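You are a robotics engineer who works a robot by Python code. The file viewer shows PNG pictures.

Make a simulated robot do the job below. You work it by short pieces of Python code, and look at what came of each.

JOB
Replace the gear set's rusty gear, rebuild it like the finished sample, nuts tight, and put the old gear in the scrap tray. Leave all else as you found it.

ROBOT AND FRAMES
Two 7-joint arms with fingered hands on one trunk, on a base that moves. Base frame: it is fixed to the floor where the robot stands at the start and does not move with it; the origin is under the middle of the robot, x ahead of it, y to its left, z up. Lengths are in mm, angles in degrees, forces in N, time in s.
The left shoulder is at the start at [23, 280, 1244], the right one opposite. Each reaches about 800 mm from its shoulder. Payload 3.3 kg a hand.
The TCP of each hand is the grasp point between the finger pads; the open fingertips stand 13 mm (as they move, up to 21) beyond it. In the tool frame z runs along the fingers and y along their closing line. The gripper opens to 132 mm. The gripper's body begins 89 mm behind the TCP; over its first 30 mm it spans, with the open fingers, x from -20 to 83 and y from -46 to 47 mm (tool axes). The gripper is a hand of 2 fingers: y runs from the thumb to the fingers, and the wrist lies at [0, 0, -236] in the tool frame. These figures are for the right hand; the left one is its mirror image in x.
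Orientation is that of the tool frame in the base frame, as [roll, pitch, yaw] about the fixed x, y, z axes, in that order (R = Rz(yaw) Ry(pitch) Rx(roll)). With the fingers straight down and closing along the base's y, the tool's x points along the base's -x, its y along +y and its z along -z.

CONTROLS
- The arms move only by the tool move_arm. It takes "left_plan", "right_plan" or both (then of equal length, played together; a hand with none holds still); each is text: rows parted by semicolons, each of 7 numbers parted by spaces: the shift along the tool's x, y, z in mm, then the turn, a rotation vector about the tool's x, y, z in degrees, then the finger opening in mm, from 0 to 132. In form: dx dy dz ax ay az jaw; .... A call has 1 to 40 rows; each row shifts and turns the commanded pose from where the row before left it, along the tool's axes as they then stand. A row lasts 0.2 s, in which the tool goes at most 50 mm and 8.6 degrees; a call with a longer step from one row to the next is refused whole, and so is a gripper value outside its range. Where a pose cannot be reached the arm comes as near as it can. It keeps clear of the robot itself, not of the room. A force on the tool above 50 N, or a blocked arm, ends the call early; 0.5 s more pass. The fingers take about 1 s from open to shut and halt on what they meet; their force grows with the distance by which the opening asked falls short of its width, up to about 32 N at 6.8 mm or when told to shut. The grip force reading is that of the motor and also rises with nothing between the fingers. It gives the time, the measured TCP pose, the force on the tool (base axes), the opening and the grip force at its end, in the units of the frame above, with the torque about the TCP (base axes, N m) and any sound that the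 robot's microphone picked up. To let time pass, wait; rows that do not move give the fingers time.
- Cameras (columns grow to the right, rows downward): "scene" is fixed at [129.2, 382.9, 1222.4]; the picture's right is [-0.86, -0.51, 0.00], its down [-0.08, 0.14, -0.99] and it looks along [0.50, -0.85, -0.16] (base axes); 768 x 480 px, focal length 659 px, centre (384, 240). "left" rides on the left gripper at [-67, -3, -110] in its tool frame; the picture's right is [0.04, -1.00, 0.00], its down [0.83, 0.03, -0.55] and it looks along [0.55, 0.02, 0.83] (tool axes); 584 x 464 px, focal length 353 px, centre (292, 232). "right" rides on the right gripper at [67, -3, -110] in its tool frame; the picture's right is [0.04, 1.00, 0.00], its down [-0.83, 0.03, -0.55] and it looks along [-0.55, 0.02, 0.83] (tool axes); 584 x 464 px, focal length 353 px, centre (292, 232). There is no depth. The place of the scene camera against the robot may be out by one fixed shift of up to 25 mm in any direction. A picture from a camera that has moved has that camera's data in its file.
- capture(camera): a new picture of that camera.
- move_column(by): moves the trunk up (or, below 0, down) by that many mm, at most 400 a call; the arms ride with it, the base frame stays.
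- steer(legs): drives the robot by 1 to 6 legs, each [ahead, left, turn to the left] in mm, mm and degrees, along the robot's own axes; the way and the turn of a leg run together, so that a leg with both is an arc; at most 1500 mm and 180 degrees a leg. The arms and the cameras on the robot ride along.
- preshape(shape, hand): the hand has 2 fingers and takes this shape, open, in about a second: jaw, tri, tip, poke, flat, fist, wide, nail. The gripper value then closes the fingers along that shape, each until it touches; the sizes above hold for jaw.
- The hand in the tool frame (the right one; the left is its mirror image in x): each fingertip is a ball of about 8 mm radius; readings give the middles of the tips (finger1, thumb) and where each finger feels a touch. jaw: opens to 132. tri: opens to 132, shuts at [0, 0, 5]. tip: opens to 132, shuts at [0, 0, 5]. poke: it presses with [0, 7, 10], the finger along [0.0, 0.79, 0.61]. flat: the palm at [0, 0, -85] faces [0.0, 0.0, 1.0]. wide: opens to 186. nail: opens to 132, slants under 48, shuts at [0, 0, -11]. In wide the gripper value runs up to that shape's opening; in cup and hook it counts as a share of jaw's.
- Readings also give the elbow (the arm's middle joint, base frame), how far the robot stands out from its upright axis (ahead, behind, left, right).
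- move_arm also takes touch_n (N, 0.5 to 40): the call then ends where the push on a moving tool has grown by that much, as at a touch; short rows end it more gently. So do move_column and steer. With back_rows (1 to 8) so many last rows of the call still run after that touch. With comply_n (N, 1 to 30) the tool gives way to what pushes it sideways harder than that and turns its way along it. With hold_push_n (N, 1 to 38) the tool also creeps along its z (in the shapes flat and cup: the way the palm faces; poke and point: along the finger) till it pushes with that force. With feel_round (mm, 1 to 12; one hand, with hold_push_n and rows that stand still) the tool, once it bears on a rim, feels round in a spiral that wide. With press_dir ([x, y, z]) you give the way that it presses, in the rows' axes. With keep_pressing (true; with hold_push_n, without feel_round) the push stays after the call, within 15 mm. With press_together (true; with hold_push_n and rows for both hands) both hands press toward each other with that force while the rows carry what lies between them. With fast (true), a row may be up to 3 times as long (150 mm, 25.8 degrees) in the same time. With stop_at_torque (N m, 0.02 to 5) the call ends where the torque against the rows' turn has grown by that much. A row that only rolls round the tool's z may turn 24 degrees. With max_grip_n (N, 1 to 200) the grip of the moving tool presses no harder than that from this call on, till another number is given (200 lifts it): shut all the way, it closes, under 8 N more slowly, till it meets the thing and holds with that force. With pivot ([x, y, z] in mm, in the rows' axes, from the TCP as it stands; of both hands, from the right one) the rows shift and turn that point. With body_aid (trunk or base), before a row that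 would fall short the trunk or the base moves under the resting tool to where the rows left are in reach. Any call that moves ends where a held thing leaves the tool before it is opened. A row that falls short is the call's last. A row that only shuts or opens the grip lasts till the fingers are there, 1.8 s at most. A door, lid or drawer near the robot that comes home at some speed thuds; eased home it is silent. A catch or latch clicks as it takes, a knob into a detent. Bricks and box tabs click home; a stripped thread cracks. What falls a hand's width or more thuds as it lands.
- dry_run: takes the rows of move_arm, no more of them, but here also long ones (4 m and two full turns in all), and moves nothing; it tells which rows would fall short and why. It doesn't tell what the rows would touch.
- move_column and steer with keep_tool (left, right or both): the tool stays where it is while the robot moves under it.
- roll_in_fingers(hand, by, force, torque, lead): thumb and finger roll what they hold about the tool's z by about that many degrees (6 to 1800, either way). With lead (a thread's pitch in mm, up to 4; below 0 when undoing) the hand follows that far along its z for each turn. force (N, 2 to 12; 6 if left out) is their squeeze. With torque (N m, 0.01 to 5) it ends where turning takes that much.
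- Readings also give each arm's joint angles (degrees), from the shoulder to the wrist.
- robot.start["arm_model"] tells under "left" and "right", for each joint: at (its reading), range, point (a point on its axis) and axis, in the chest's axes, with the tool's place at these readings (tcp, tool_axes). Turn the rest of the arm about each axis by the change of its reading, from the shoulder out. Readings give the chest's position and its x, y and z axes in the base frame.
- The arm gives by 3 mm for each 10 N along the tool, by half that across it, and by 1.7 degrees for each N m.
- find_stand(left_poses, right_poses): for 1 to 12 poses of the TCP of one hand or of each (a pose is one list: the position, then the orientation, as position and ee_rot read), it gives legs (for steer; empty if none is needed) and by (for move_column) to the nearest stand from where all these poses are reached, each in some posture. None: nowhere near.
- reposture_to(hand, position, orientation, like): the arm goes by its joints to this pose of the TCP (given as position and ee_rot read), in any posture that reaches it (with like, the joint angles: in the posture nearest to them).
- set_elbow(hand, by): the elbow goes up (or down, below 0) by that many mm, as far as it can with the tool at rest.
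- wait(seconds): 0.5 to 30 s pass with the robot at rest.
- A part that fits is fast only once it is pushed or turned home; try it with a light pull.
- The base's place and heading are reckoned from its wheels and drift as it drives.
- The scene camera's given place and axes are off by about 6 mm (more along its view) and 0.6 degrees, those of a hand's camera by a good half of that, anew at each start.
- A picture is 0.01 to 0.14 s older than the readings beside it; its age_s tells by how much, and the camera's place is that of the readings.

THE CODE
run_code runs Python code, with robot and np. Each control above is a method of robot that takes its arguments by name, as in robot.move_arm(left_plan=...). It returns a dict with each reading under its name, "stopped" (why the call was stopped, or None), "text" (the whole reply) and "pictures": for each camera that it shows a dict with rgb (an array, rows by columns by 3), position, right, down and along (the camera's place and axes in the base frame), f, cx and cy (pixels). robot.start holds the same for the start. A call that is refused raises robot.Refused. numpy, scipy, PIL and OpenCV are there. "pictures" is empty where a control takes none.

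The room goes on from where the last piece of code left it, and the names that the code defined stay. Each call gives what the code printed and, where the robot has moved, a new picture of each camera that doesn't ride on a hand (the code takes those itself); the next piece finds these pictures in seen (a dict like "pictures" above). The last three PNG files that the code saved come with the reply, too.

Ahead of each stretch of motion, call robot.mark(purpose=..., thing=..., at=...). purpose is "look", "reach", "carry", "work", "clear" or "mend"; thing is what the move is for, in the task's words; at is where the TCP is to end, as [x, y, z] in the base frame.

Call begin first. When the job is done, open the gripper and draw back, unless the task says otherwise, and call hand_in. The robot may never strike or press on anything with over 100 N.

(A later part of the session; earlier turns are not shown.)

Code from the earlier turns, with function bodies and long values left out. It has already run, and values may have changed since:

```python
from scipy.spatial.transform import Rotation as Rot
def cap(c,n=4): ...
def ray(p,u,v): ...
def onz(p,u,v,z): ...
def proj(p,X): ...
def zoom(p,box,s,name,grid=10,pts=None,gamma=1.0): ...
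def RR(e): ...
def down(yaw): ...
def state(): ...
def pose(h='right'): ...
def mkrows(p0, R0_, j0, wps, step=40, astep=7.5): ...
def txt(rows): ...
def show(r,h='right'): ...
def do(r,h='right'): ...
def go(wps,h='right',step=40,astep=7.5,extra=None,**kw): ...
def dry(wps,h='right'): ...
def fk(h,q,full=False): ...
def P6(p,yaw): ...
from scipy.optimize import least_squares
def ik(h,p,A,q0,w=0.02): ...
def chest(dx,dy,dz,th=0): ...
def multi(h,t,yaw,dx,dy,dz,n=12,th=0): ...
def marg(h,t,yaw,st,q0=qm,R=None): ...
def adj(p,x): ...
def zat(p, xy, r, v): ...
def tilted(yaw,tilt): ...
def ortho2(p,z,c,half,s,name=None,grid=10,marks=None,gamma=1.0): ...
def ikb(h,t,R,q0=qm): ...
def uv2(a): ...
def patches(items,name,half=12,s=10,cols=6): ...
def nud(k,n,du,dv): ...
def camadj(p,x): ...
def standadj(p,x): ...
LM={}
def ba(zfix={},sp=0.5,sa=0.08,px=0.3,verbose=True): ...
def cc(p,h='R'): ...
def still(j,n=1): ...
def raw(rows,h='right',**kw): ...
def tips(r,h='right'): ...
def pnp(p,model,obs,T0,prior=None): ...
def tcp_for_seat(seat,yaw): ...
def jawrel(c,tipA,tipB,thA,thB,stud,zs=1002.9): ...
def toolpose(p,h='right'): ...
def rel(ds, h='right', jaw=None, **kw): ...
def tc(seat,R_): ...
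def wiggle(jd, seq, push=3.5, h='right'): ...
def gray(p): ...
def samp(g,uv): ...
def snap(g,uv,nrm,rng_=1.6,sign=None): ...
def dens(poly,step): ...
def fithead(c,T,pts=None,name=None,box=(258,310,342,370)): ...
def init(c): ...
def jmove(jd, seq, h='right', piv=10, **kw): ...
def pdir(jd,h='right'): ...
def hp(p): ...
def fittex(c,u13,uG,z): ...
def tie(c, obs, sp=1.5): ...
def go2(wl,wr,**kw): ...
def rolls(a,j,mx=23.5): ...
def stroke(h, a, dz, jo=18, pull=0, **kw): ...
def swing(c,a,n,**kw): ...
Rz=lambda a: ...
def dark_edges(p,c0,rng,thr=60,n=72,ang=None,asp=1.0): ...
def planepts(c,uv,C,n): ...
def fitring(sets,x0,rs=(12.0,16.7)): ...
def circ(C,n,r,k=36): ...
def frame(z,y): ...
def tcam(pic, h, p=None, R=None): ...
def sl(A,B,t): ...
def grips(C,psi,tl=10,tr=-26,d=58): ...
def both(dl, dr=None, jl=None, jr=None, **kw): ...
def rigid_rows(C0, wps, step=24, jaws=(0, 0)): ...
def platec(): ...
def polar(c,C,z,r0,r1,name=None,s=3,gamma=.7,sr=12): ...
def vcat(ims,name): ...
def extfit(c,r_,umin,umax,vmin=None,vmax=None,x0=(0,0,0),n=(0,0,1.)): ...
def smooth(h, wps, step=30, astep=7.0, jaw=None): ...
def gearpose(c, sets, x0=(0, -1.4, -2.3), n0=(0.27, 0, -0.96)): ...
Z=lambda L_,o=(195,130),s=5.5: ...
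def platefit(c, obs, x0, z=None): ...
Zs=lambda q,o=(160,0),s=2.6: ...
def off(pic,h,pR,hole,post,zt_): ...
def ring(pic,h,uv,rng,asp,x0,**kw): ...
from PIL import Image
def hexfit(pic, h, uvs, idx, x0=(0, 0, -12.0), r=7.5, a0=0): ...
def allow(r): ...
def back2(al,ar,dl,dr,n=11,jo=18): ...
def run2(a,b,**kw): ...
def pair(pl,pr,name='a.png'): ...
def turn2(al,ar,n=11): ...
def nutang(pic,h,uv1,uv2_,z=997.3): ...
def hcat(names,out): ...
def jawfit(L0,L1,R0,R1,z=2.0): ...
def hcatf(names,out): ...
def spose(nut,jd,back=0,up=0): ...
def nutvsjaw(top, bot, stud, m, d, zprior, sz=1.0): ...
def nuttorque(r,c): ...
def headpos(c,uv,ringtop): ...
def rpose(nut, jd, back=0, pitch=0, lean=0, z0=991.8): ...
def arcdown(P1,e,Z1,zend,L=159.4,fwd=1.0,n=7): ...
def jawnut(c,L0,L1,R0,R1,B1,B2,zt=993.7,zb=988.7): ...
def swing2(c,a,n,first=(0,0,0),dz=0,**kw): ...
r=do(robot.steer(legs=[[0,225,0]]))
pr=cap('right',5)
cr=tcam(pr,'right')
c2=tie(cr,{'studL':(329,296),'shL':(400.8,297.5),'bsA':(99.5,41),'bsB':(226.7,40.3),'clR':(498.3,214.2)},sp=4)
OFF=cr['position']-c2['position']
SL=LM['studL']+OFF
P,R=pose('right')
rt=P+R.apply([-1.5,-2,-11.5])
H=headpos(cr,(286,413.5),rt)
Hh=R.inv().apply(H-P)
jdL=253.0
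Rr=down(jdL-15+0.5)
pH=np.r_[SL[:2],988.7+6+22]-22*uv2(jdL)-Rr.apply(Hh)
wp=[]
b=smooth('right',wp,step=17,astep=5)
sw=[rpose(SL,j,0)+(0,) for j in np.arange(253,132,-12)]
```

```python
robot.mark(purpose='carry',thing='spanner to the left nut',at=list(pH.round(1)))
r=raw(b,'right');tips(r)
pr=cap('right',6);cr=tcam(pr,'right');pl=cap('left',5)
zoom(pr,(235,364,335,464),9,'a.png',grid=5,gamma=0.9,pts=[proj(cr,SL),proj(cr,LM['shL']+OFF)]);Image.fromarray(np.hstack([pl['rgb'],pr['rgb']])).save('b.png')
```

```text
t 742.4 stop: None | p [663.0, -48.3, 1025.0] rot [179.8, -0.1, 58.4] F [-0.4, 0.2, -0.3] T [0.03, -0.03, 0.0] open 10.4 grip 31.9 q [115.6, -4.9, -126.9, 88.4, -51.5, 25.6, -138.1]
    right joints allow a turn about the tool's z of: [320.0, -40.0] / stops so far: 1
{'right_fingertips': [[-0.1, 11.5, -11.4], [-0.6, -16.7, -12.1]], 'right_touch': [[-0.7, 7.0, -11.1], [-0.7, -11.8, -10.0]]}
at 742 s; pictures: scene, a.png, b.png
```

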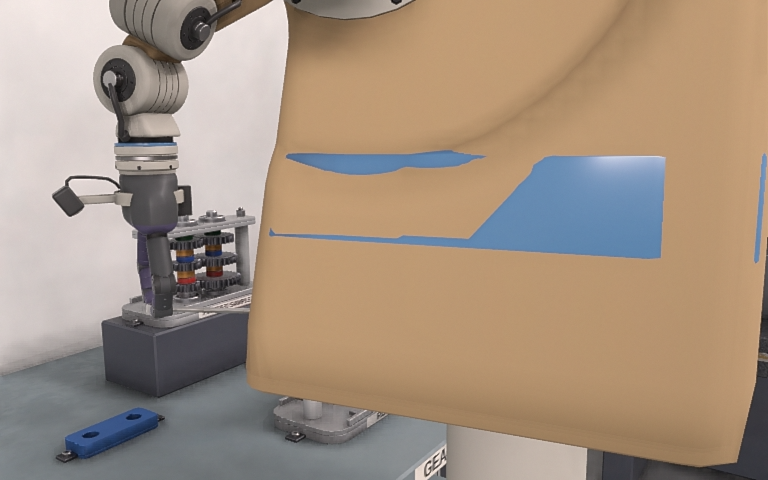

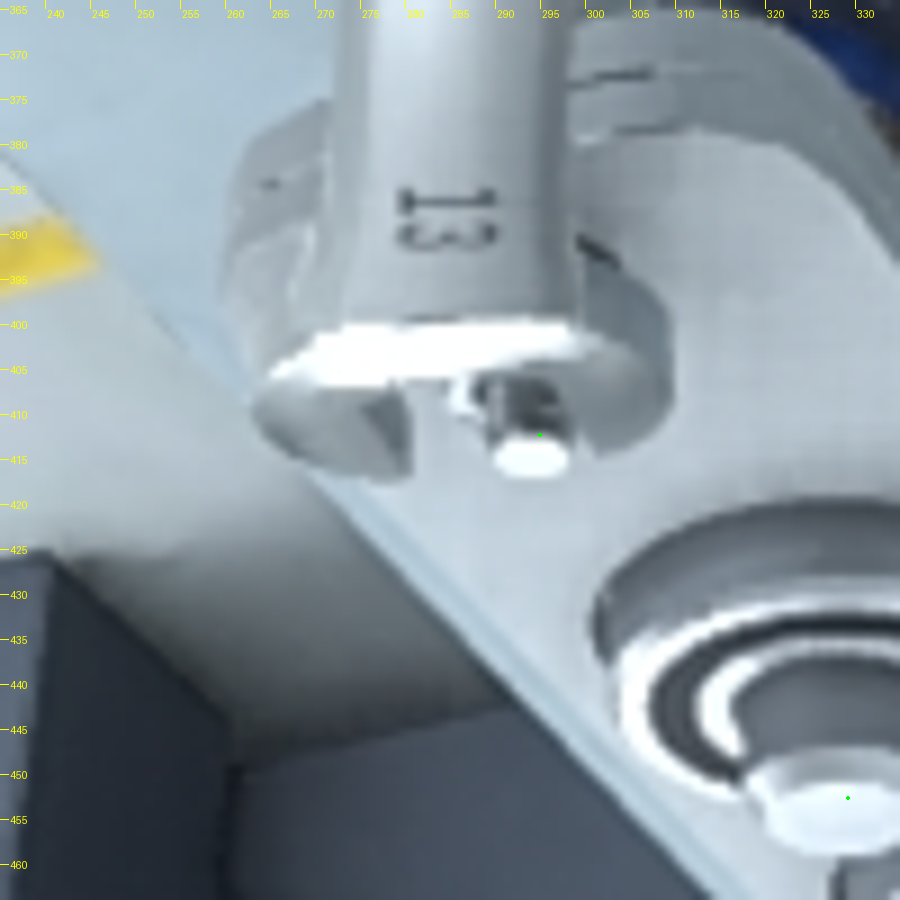

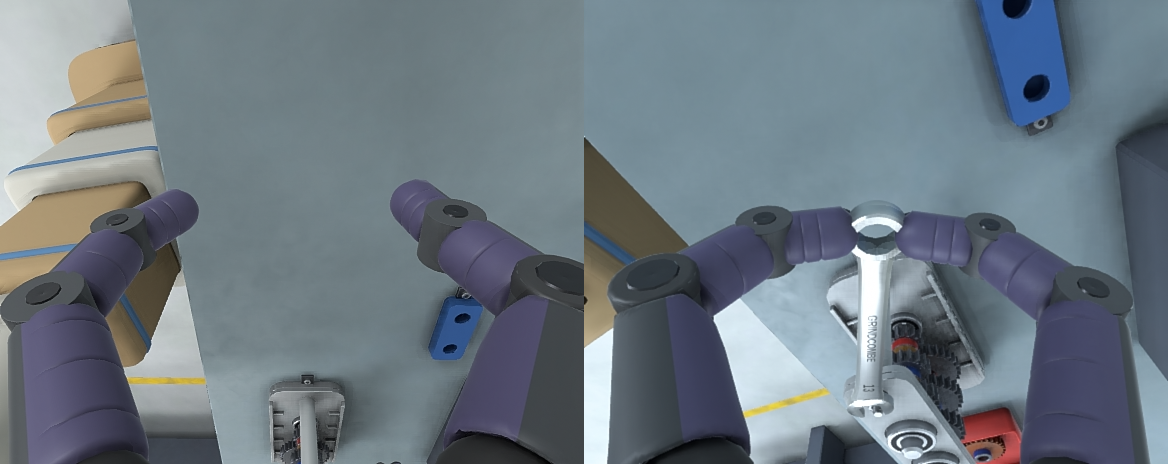

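```python
patches([(n,pr,*proj(cr,LM[n]+OFF)) for n in ('bsB','studL','shL')],'b.png',half=14,s=10)
print({n:proj(cr,LM[n]+OFF).round(1) for n in ('bsB','studL','shL')})
P,R=pose('right');rt=P+R.apply([-1.5,-2,-11.5]);H=headpos(cr,(286.3,408.5),rt);print(H,np.degrees(np.arcsin((rt-H)[2]/151.5)),np.degrees(np.arctan2(*(H-rt)[1::-1]))%360)
for z in (1002,1003,1004): print(z,onz(cr,294,414.7,z),onz(cr,328,455,z+1.3))
```

```text
{'bsB': array([456.8, 124.4]), 'studL': array([295. , 412.3]), 'shL': array([329.2, 452.7])}
[ 583.182 -176.449 1011.689] 9.421910016090603 238.86187788749697
1002 [ 575.383 -200.377 1002.   ] [ 571.711 -261.458 1003.3  ]
1003 [ 576.268 -198.802 1003.   ] [ 572.633 -259.409 1004.3  ]
1004 [ 577.154 -197.228 1004.   ] [ 573.554 -257.361 1005.3  ]
at 742 s; pictures: b.png
```

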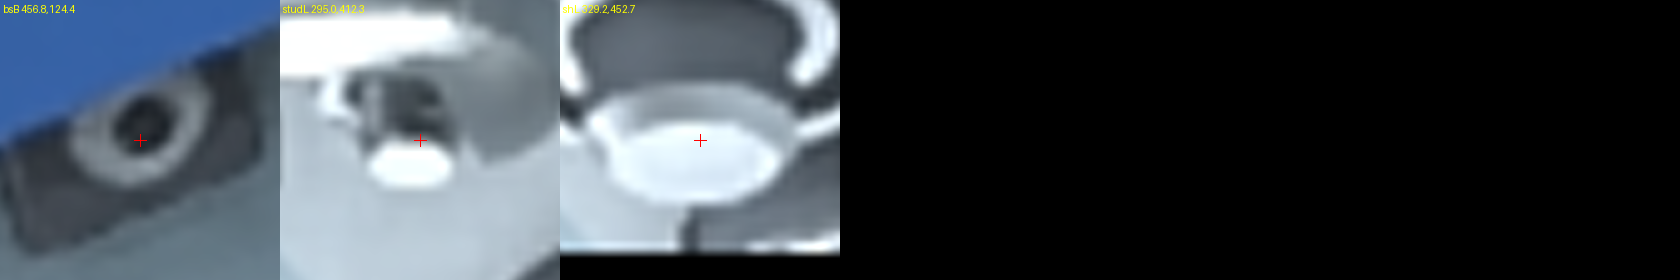

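```python
P,R=pose('right');u=uv2(254);e=uv2(238.9);s=uv2(344)
P1=P+3.8*u-0.3*s+[0,0,-15.7]
b=smooth('right',[(P+3.4*u+[0,0,-7],R),(P1,R),(P1-1.4*e+[0,0,-11],R),(P1-1.8*e+[0,0,-21.5],R)],step=7)
r=raw(b,'right',touch_n=6);tips(r)
pr=cap('right',6);cr=tcam(pr,'right')
zoom(pr,(235,394,335,464),11,'a.png',grid=5,gamma=0.9)
```

```text
t 744.7 stop: None | p [663.6, -51.1, 987.6] rot [179.9, 0.0, 58.4] F [0.5, 0.2, -0.2] T [-0.04, -0.02, -0.02] open 10.4 grip 31.9 q [110.5, -5.9, -129.3, 86.6, -49.7, 21.9, -138.6]
    right joints allow a turn about the tool's z of: [330.0, -40.0] / stops so far: 1
{'right_fingertips': [[-0.1, 11.5, -11.4], [-0.4, -16.0, -11.4]], 'right_touch': [[0.6, 7.8, -11.0], [-0.7, -11.5, -12.4]]}
at 745 s; pictures: scene, a.png
```

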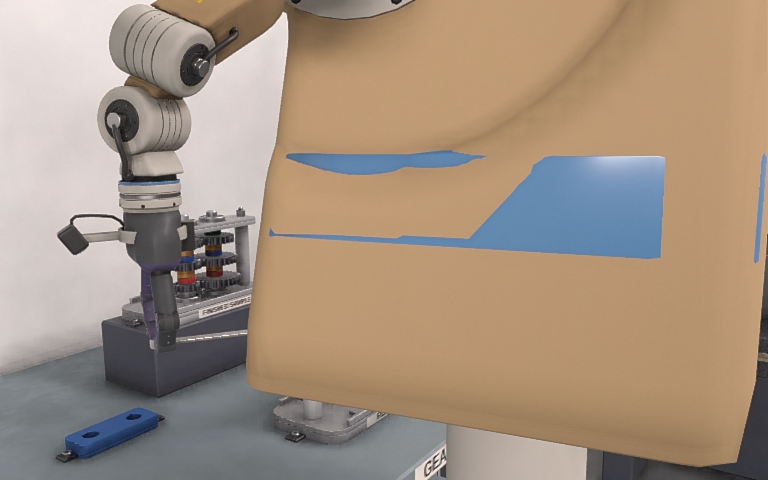

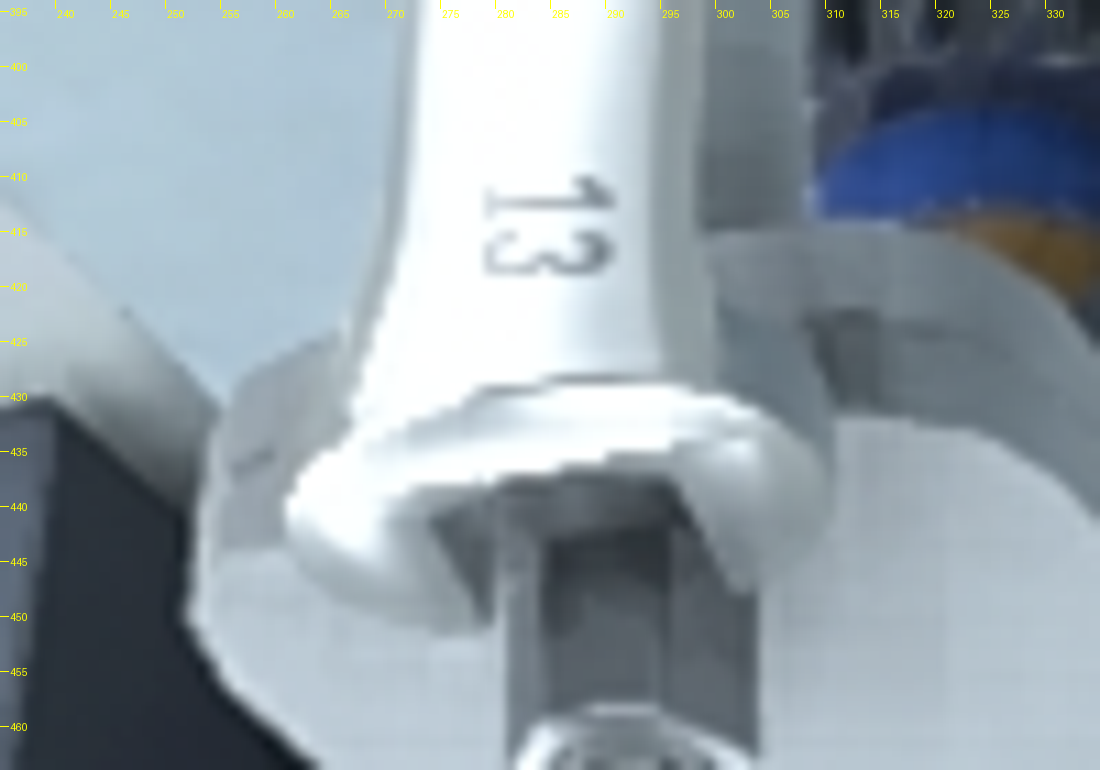

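```python
N,m_,jd=jawnut(cr,(274.3,441.3),(279.3,451.3),(296.7,438),(301.5,447.3),(284.3,442.7),(296,441.7),zt=994.2,zb=989.2)
P,R=pose('right');print(np.degrees(np.arctan2(*(m_-P-R.apply([-1,-2,0]))[1::-1]))%360)
u=uv2(254);s=uv2(344);mid=m_;off=(N-m_)@s;ah=(N-m_)@u;print(off,ah)
robot.mark(purpose='work',thing='left nut',at=[659,-66,987])
r=rel([(np.clip(off,-1,1)*s*0.7+1.5*u,1),((ah-6.5)*u,8)],'right',touch_n=4);tips(r)
pr=cap('right',6);cr=tcam(pr,'right')
zoom(pr,(235,394,335,464),11,'a.png',grid=5,gamma=0.9)
```

```text
jd 254.5 flat dir 251.6 edge 7.4 gap 14.1 nut [ 578.  -197.3  989.2] ahead of root 20.2 to +90 side -0.98
238.81215985570347
-0.8034638198183294 20.17951836063969
t 746.4 stop: stopped in row 6 (right hand): the force on the tool changed by as much as was asked; the commanded pose now lies on the row's line, as far along as the tool got | p [661.2, -54.8, 987.5] rot [179.9, 0.0, 58.4] F [1.6, 0.7, -0.6] T [0.01, 0.01, -0.01] open 10.5 grip 32.2 q [110.8, -4.8, -129.2, 88.3, -49.6, 21.2, -138.3]
    right joints allow a turn about the tool's z of: [320.0, -40.0] / stops so far: 1 / stopped in row 6 (right hand): the force on the tool changed by as much as was asked; the commanded pose now lies on the row's line, as far along as the tool got
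{'right_fingertips': [[-0.1, 11.5, -11.4], [-0.4, -16.0, -11.4]], 'right_touch': [[0.4, 8.0, -11.3], [-0.3, -10.7, -11.3]]}
at 746 s; pictures: scene, a.png
```

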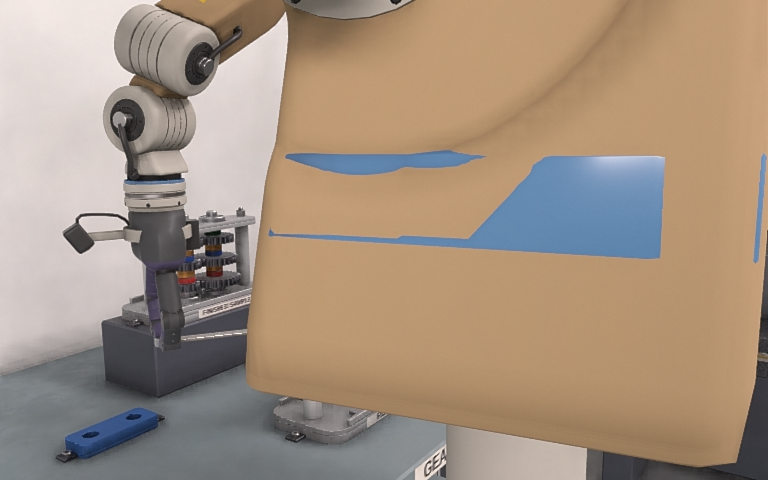

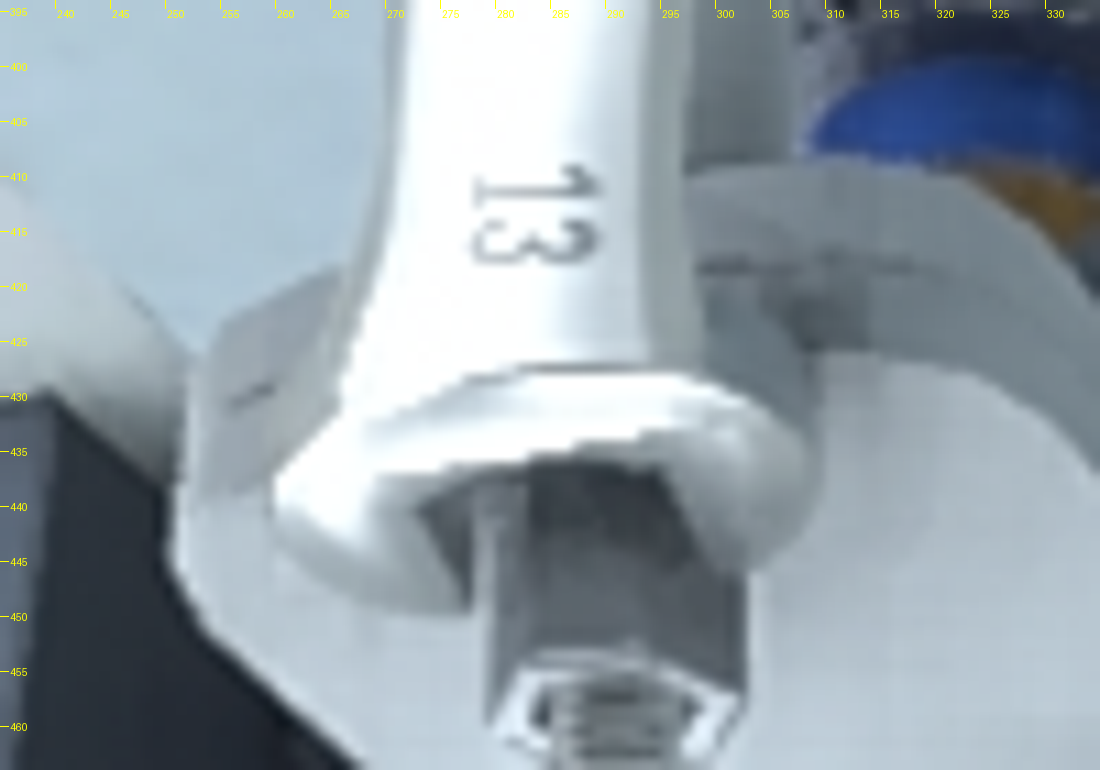

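```python
r=rel([(0.8*s-0.5*u,1),(10*u,8)],'right',touch_n=4.5);tips(r)
pr=cap('right',6);cr=tcam(pr,'right')
zoom(pr,(235,394,335,464),11,'a.png',grid=5,gamma=0.9)
```

```text
t 747.9 stop: stopped in row 5 (right hand): the force on the tool changed by as much as was asked; the commanded pose now lies on the row's line, as far along as the tool got | p [661.7, -55.2, 987.0] rot [179.8, 0.0, 58.3] F [1.0, 2.5, 0.3] T [-0.01, 0.02, 0.0] open 10.5 grip 31.4 q [110.7, -4.8, -129.2, 88.3, -49.6, 21.1, -138.4]
    right joints allow a turn about the tool's z of: [320.0, -40.0] / stops so far: 1 / stopped in row 5 (right hand): the force on the tool changed by as much as was asked; the commanded pose now lies on the row's line, as far along as the tool got
{'right_fingertips': [[-0.1, 11.5, -11.4], [-0.4, -16.0, -11.4]], 'right_touch': [[-0.6, 7.8, -9.4], [0.0, -10.4, -11.9]]}
at 748 s; pictures: scene, a.png
```

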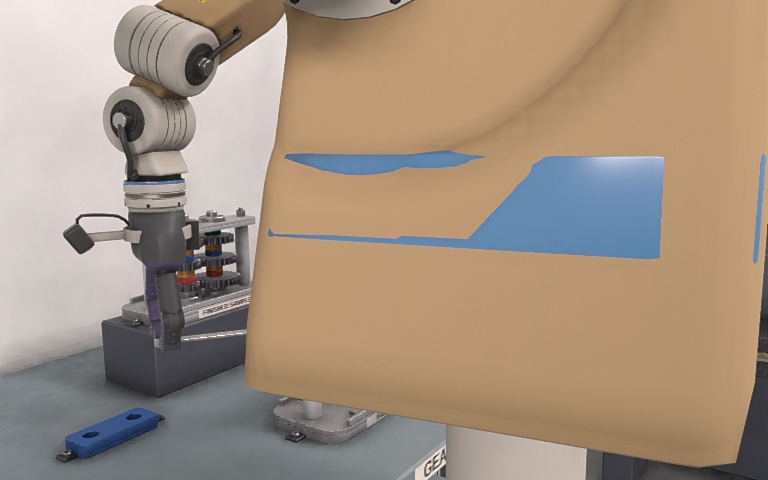

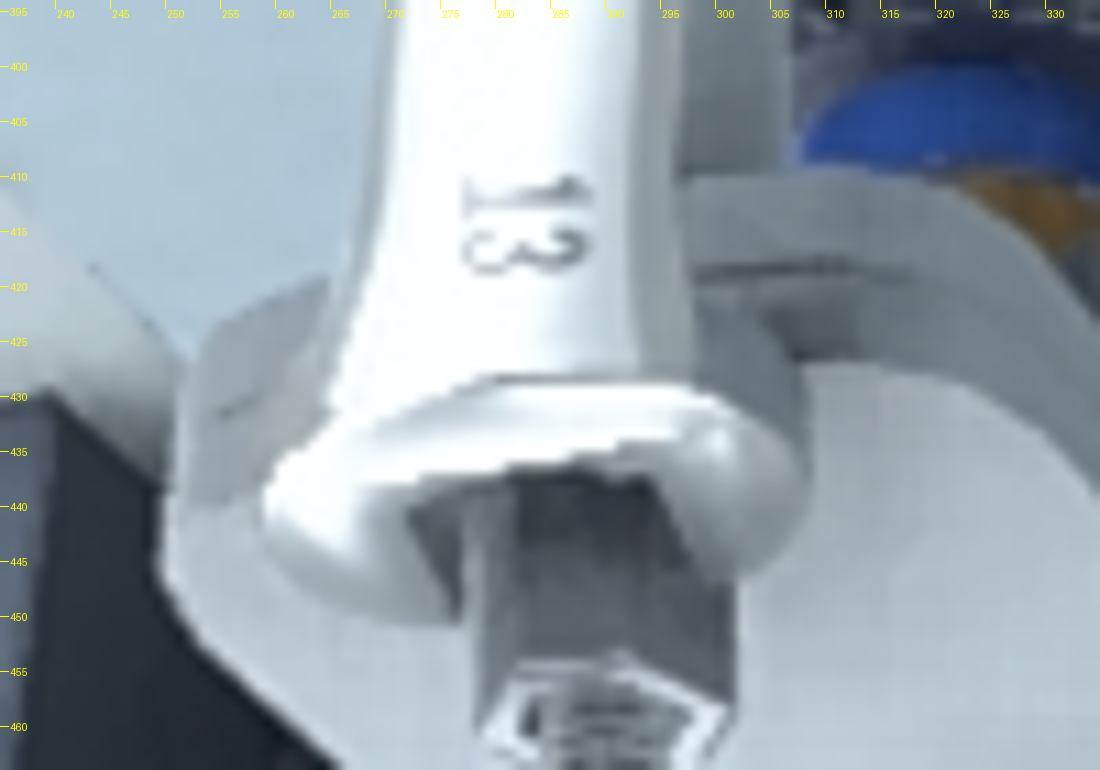

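```python
r=rel([(-3.2*u+0.2*s,2)],'right');tips(r)
pr=cap('right',8);cr=tcam(pr,'right')
zoom(pr,(255,420,315,464),17,'a.png',grid=5,gamma=1.0)
```

```text
t 748.6 stop: None | p [663.7, -53.8, 986.8] rot [179.7, 0.0, 58.3] F [-0.6, 0.1, 0.1] T [-0.04, -0.02, -0.01] open 10.5 grip 31.8 q [110.5, -5.4, -129.3, 87.1, -49.7, 21.7, -138.7]
    right joints allow a turn about the tool's z of: [330.0, -40.0] / stops so far: 1
{'right_fingertips': [[-0.1, 11.5, -11.4], [-0.4, -16.0, -11.4]], 'right_touch': [[0.2, 8.3, -11.5], [0.0, -10.7, -12.4]]}
at 749 s; pictures: scene, a.png
```

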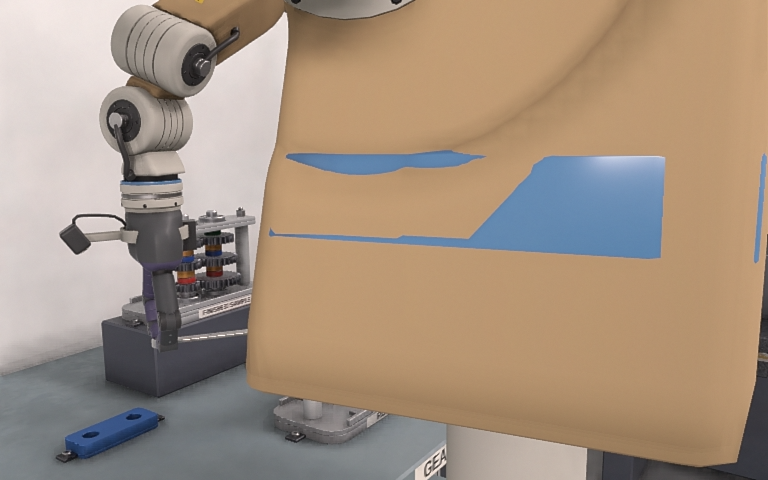

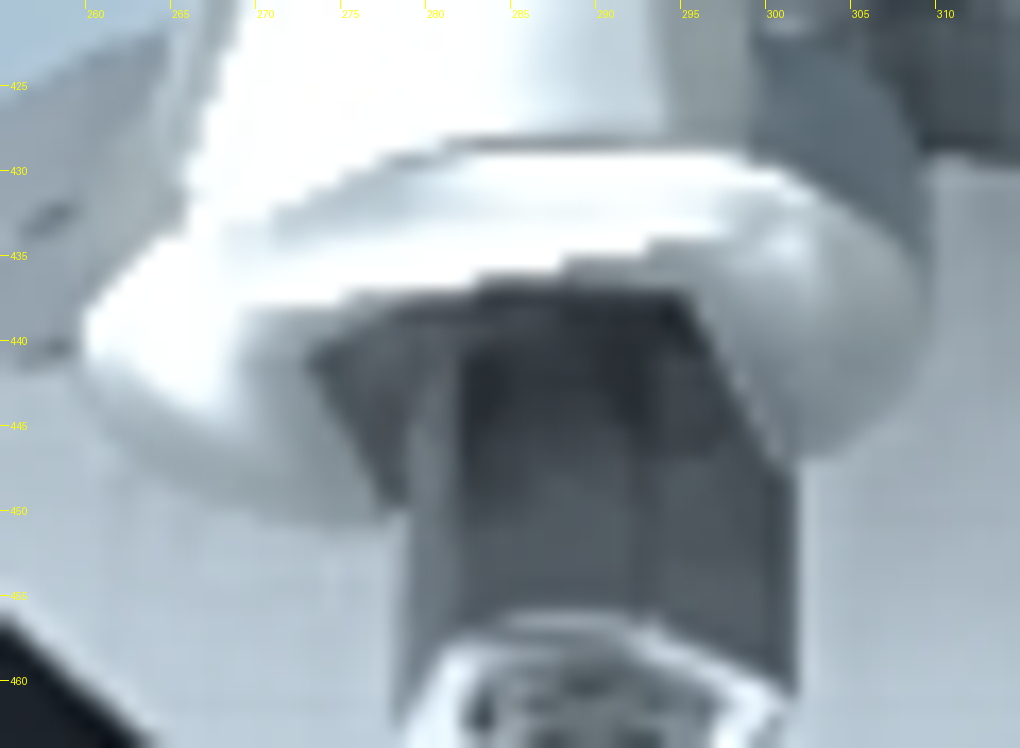

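```python
def planview(c,L0,L1,R0,R1,tops,zt,zn,jd):
    u=uv2(jd);s=uv2(jd+90)
    p=[onz(c,*q,zt) for q in (L0,L1,R0,R1)];T=[onz(c,*q,zn) for q in tops]
    def f(x): return np.concatenate([(T[k]-np.r_[x[:2],zn]-7.5*uv2(jd+180+x[2]+(90-60*k)*1.0))[:2] for k in range(len(T))])
    best=min((least_squares(g,[T[1][0],T[1][1],0.]) for g in (f,lambda x: np.concatenate([(T[k]-np.r_[x[:2],zn]-7.5*uv2(jd+180+x[2]-(90-60*k)))[:2] for k in range(len(T))]))),key=lambda q:q.cost)
    N=np.r_[best.x[:2],0];print('nut angle vs jd',best.x[2].round(1),'rms',np.std(best.fun).round(2),' prongs (ahead,side):',[((q-N)@u).round(1).item() for q in p],[((q-N)@s).round(2).item() for q in p])
P,R=pose('right')
planview(cr,(273,441),(278,450.7),(295.5,437.3),(300.7,447),[(278.2,463),(282,458.2),(292.8,456.6),(302,461.2)],994.4,998.4,253.8)
cc_=tcam(pr,'right',np.array([661.7,-55.2,987.0]),R)
planview(cc_,(272,440.8),(276.8,450.6),(294.5,437.3),(299.7,446.8),[(278.3,460.5),(282,454.8),(292.3,453.5),(301.8,458.5)],994.4,998.4,253.8)
cc_=tcam(pr,'right',np.array([718.4,-390.6,987.7]),Rot.from_euler('xyz',[179.7,-0.3,-5.9],degrees=True))
planview(cc_,(270.3,440),(274.8,451),(293.5,438),(297,447.5),[(270.5,451.7),(274.5,446.2),(287.3,445.2),(295,450)],994.4,998.4,188.5)
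```

```text
nut angle vs jd -0.9 rms 0.35  prongs (ahead,side): [-18.9, -6.9, -20.2, -8.4] [-5.72, -5.79, 8.13, 8.6]
nut angle vs jd -0.8 rms 0.39  prongs (ahead,side): [-15.7, -3.7, -16.8, -5.2] [-7.03, -7.27, 6.8, 7.31]
nut angle vs jd -3.1 rms 0.2  prongs (ahead,side): [-5.8, 7.5, -5.3, 5.9] [-6.28, -6.8, 7.52, 7.26]
at 749 s; pictures: none, as the robot has not moved
```

```python
r=rel([(-0.6*s+0.6*u,1),(12*u,10)],'right',touch_n=4.5);tips(r)
pr=cap('right',8);cr=tcam(pr,'right')
zoom(pr,(255,420,315,464),17,'a.png',grid=5,gamma=1.0)
```

```text
t 750.4 stop: stopped in row 6 (right hand): the force on the tool changed by as much as was asked; the commanded pose now lies on the row's line, as far along as the tool got | p [663.1, -55.2, 988.2] rot [179.8, 0.0, 58.2] F [1.3, 1.7, -0.4] T [-0.05, 0.0, -0.02] open 10.6 grip 32.0 q [110.8, -4.7, -129.2, 88.3, -49.6, 21.1, -138.4]
    right joints allow a turn about the tool's z of: [320.0, -40.0] / stops so far: 1 / stopped in row 6 (right hand): the force on the tool changed by as much as was asked; the commanded pose now lies on the row's line, as far along as the tool got
{'right_fingertips': [[-0.1, 11.5, -11.4], [-0.4, -16.0, -11.4]], 'right_touch': [[-0.1, 8.3, -11.0], [0.3, -10.6, -11.6]]}
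at 750 s; pictures: scene, a.png
```

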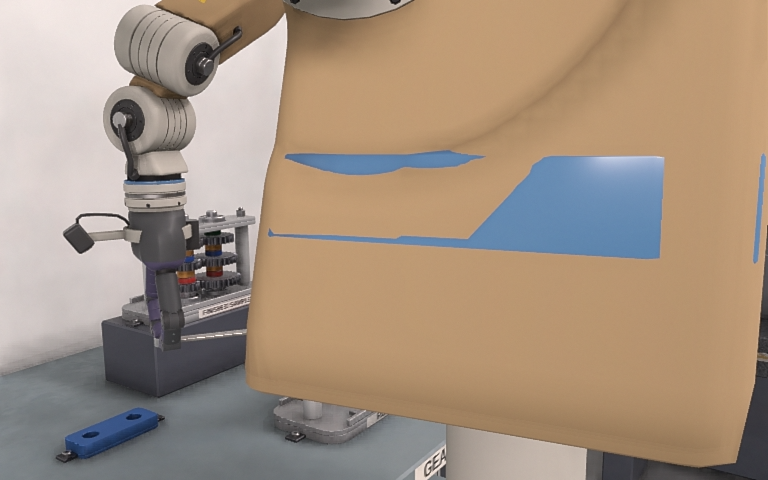

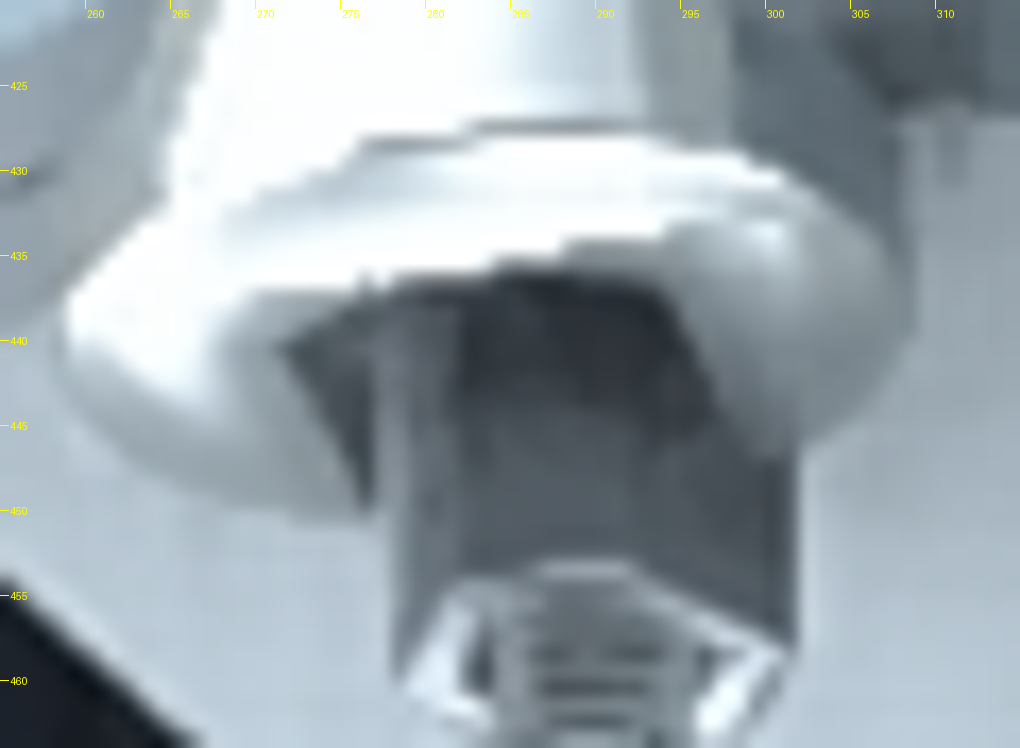

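```python
P,R=pose('right')
piv=P+R.apply([0,-2,-7]);dR=Rot.from_rotvec(np.radians(-3.6)*R.apply([1,0,0]));P1=piv+dR.apply(P-piv);R1=dR*R
c=np.r_[SL[:2],0];dZ=Rot.from_euler('z',-1.0,degrees=True);P1=dZ.apply(P1-c)+c-1.8*u-0.2*s;R1=dZ*R1
r=go([(P1,R1,0)],astep=2,extra=still(0,1))
pr=cap('right',8);cr=tcam(pr,'right');zoom(pr,(255,420,315,464),12,'b.png',grid=5,gamma=1.0)
u=uv2(253.2);s=uv2(343.2)
r=rel([(12*u,10)],'right',touch_n=5);tips(r)
pr=cap('right',8);cr=tcam(pr,'right')
zoom(pr,(255,420,315,464),17,'a.png',grid=5,gamma=1.0)
```

```text
t 751.2 stop: None | p [663.8, -56.6, 988.5] rot [176.2, -0.2, 57.6] F [-1.2, -0.2, 0.5] T [0.04, 0.03, -0.01] open 10.6 grip 32.7 q [111.3, -6.7, -129.3, 89.0, -51.2, 18.5, -135.8]
    right joints allow a turn about the tool's z of: [320.0, -40.0] / stops so far: 1
t 753.6 stop: None | p [661.0, -67.8, 986.5] rot [176.2, -0.2, 57.6] F [0.6, 2.0, -1.1] T [-0.01, 0.02, -0.04] open 10.6 grip 32.4 q [111.8, -4.6, -129.2, 92.4, -51.0, 16.8, -135.2]
    right joints allow a turn about the tool's z of: [320.0, -40.0] / stops so far: 1
{'right_fingertips': [[-0.1, 11.5, -11.4], [-0.4, -16.0, -11.4]], 'right_touch': [[0.0, 8.2, -11.0], [-0.1, -10.6, -12.1]]}
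at 754 s; pictures: scene, b.png, a.png
```

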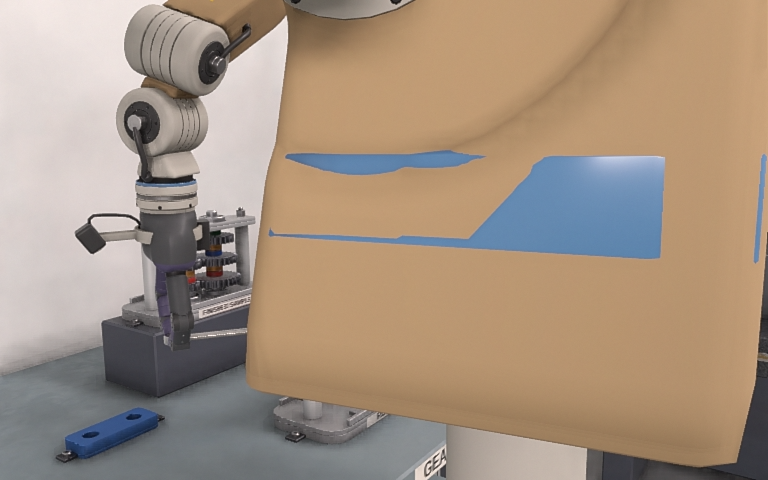

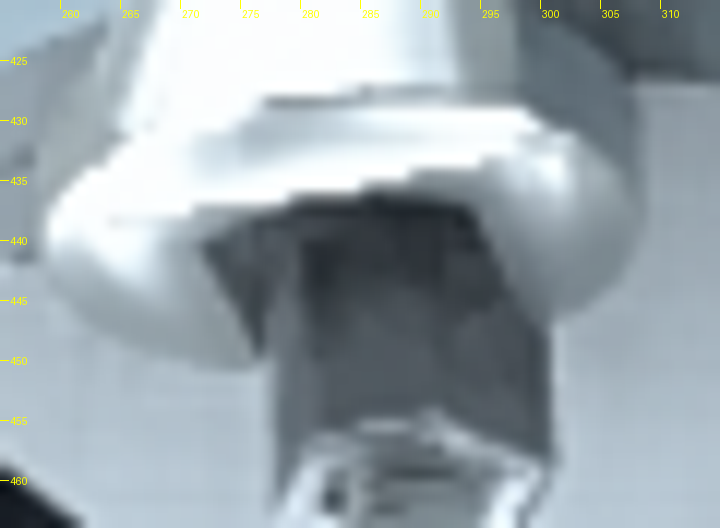

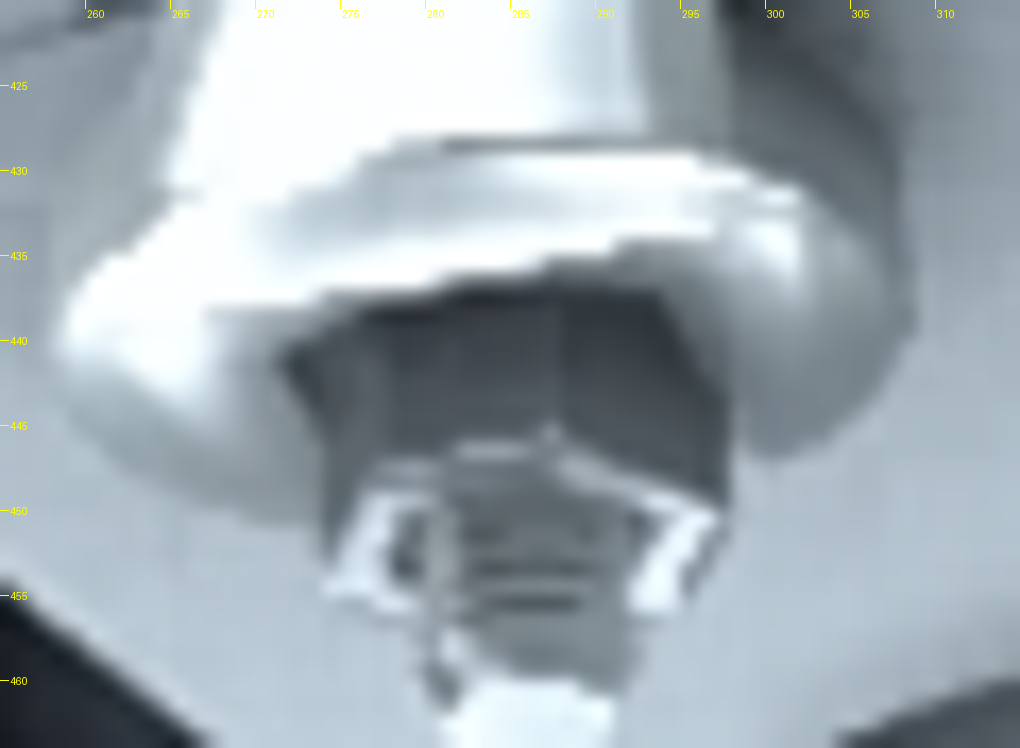

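```python
def pivot_now(uv,dist=152.8):
    P,R=pose('right');c=tcam(pr,'right');o,dd=ray(c,*uv)
    ts=np.linspace(150,350,4001);X=o+np.outer(ts,dd/np.linalg.norm(dd));i=np.argmin(abs(np.linalg.norm((X-P)[:,:2],axis=1)-dist));return X[i]
Nc=pivot_now((286,452.3));print(Nc)
r=swing2(Nc,-50,16,first=0.4*u+[0,0,-0.8],touch_n=14);tips(r);nuttorque(r,Nc)
pr=cap('right',6);zoom(pr,(255,420,315,464),14,'a.png',grid=5);zoom(pr,(200,180,400,464),3,'c.png')
```

```text
[ 578.149 -196.203  998.057]
t 759.3 stop: None | p [730.4, -177.6, 986.7] rot [176.4, 0.0, 7.8] F [3.8, 2.1, -0.6] T [-0.02, 0.05, -0.03] open 11.2 grip 32.1 q [106.2, 11.6, -127.3, 81.4, -61.8, 18.8, -112.2]
    right joints allow a turn about the tool's z of: [290.0, -70.0] / stops so far: 1
{'right_fingertips': [[-0.1, 11.5, -11.4], [-0.4, -16.0, -11.4]], 'right_touch': [[-0.6, 6.7, -11.1], [-0.2, -11.4, -12.1]]}
torque about stud 0.22 radial 4.0 yaw 187.8
at 759 s; pictures: scene, a.png, c.png
```

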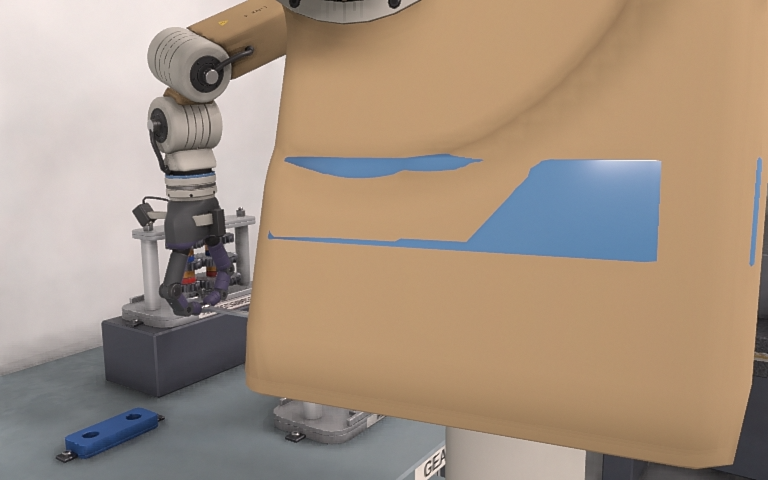

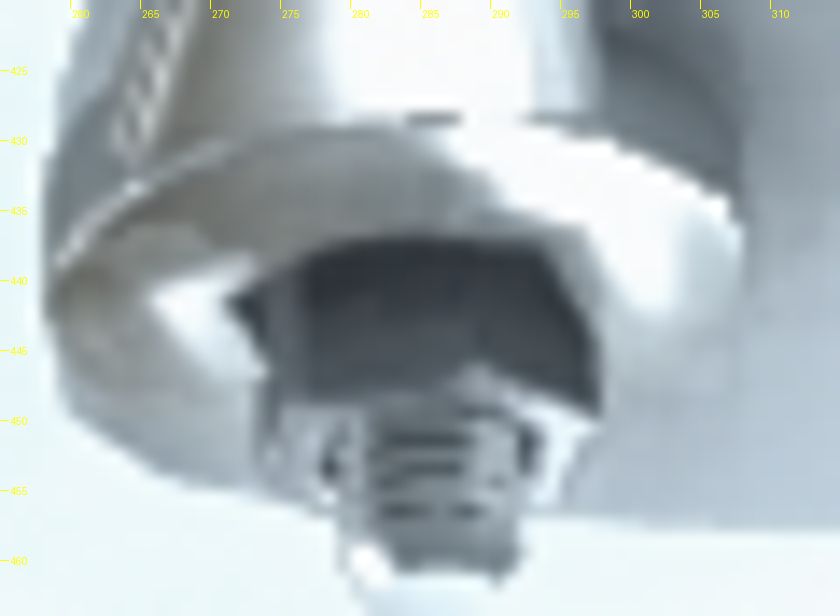

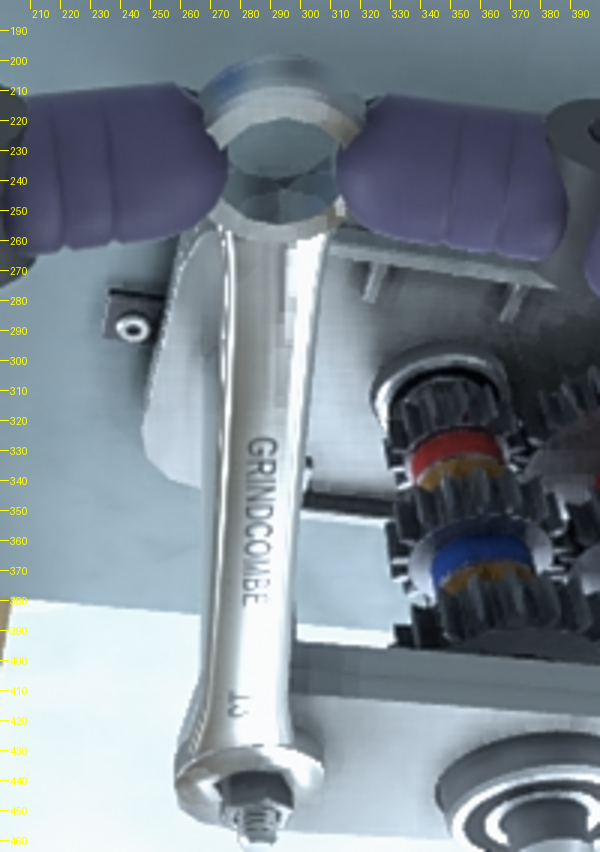

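```python
Nc=pivot_now((285.5,452.8),153.3);print(Nc)
r=swing2(Nc,-68,20,first=0.4*uv2(8),touch_n=13);tips(r);nuttorque(r,Nc)
q=robot.wait(seconds=0.5);nuttorque(q,Nc)
pr=cap('right',6);zoom(pr,(255,420,315,464),14,'a.png',grid=5);Image.fromarray(pr['rgb']).resize((1168,928)).save('c.png')
```

```text
[ 578.345 -197.029  998.822]
t 767.1 stop: None | p [654.4, -330.0, 987.2] rot [176.7, -0.3, -60.3] F [9.5, 1.5, 0.2] T [-0.01, 0.05, 0.04] open 11.8 grip 31.7 q [108.3, 46.3, -122.9, 108.3, -70.4, 7.1, -54.1]
    right joints allow a turn about the tool's z of: [230.0, -120.0] / stops so far: 1
{'right_fingertips': [[-0.4, 11.8, -12.4], [-0.6, -16.6, -12.0]], 'right_touch': [[-0.8, 5.9, -11.5], [-0.4, -12.2, -11.3]]}
torque about stud 1.42 radial 3.4 yaw 119.7
torque about stud 1.5 radial 4.4 yaw 119.7
at 768 s; pictures: scene, a.png, c.png
```

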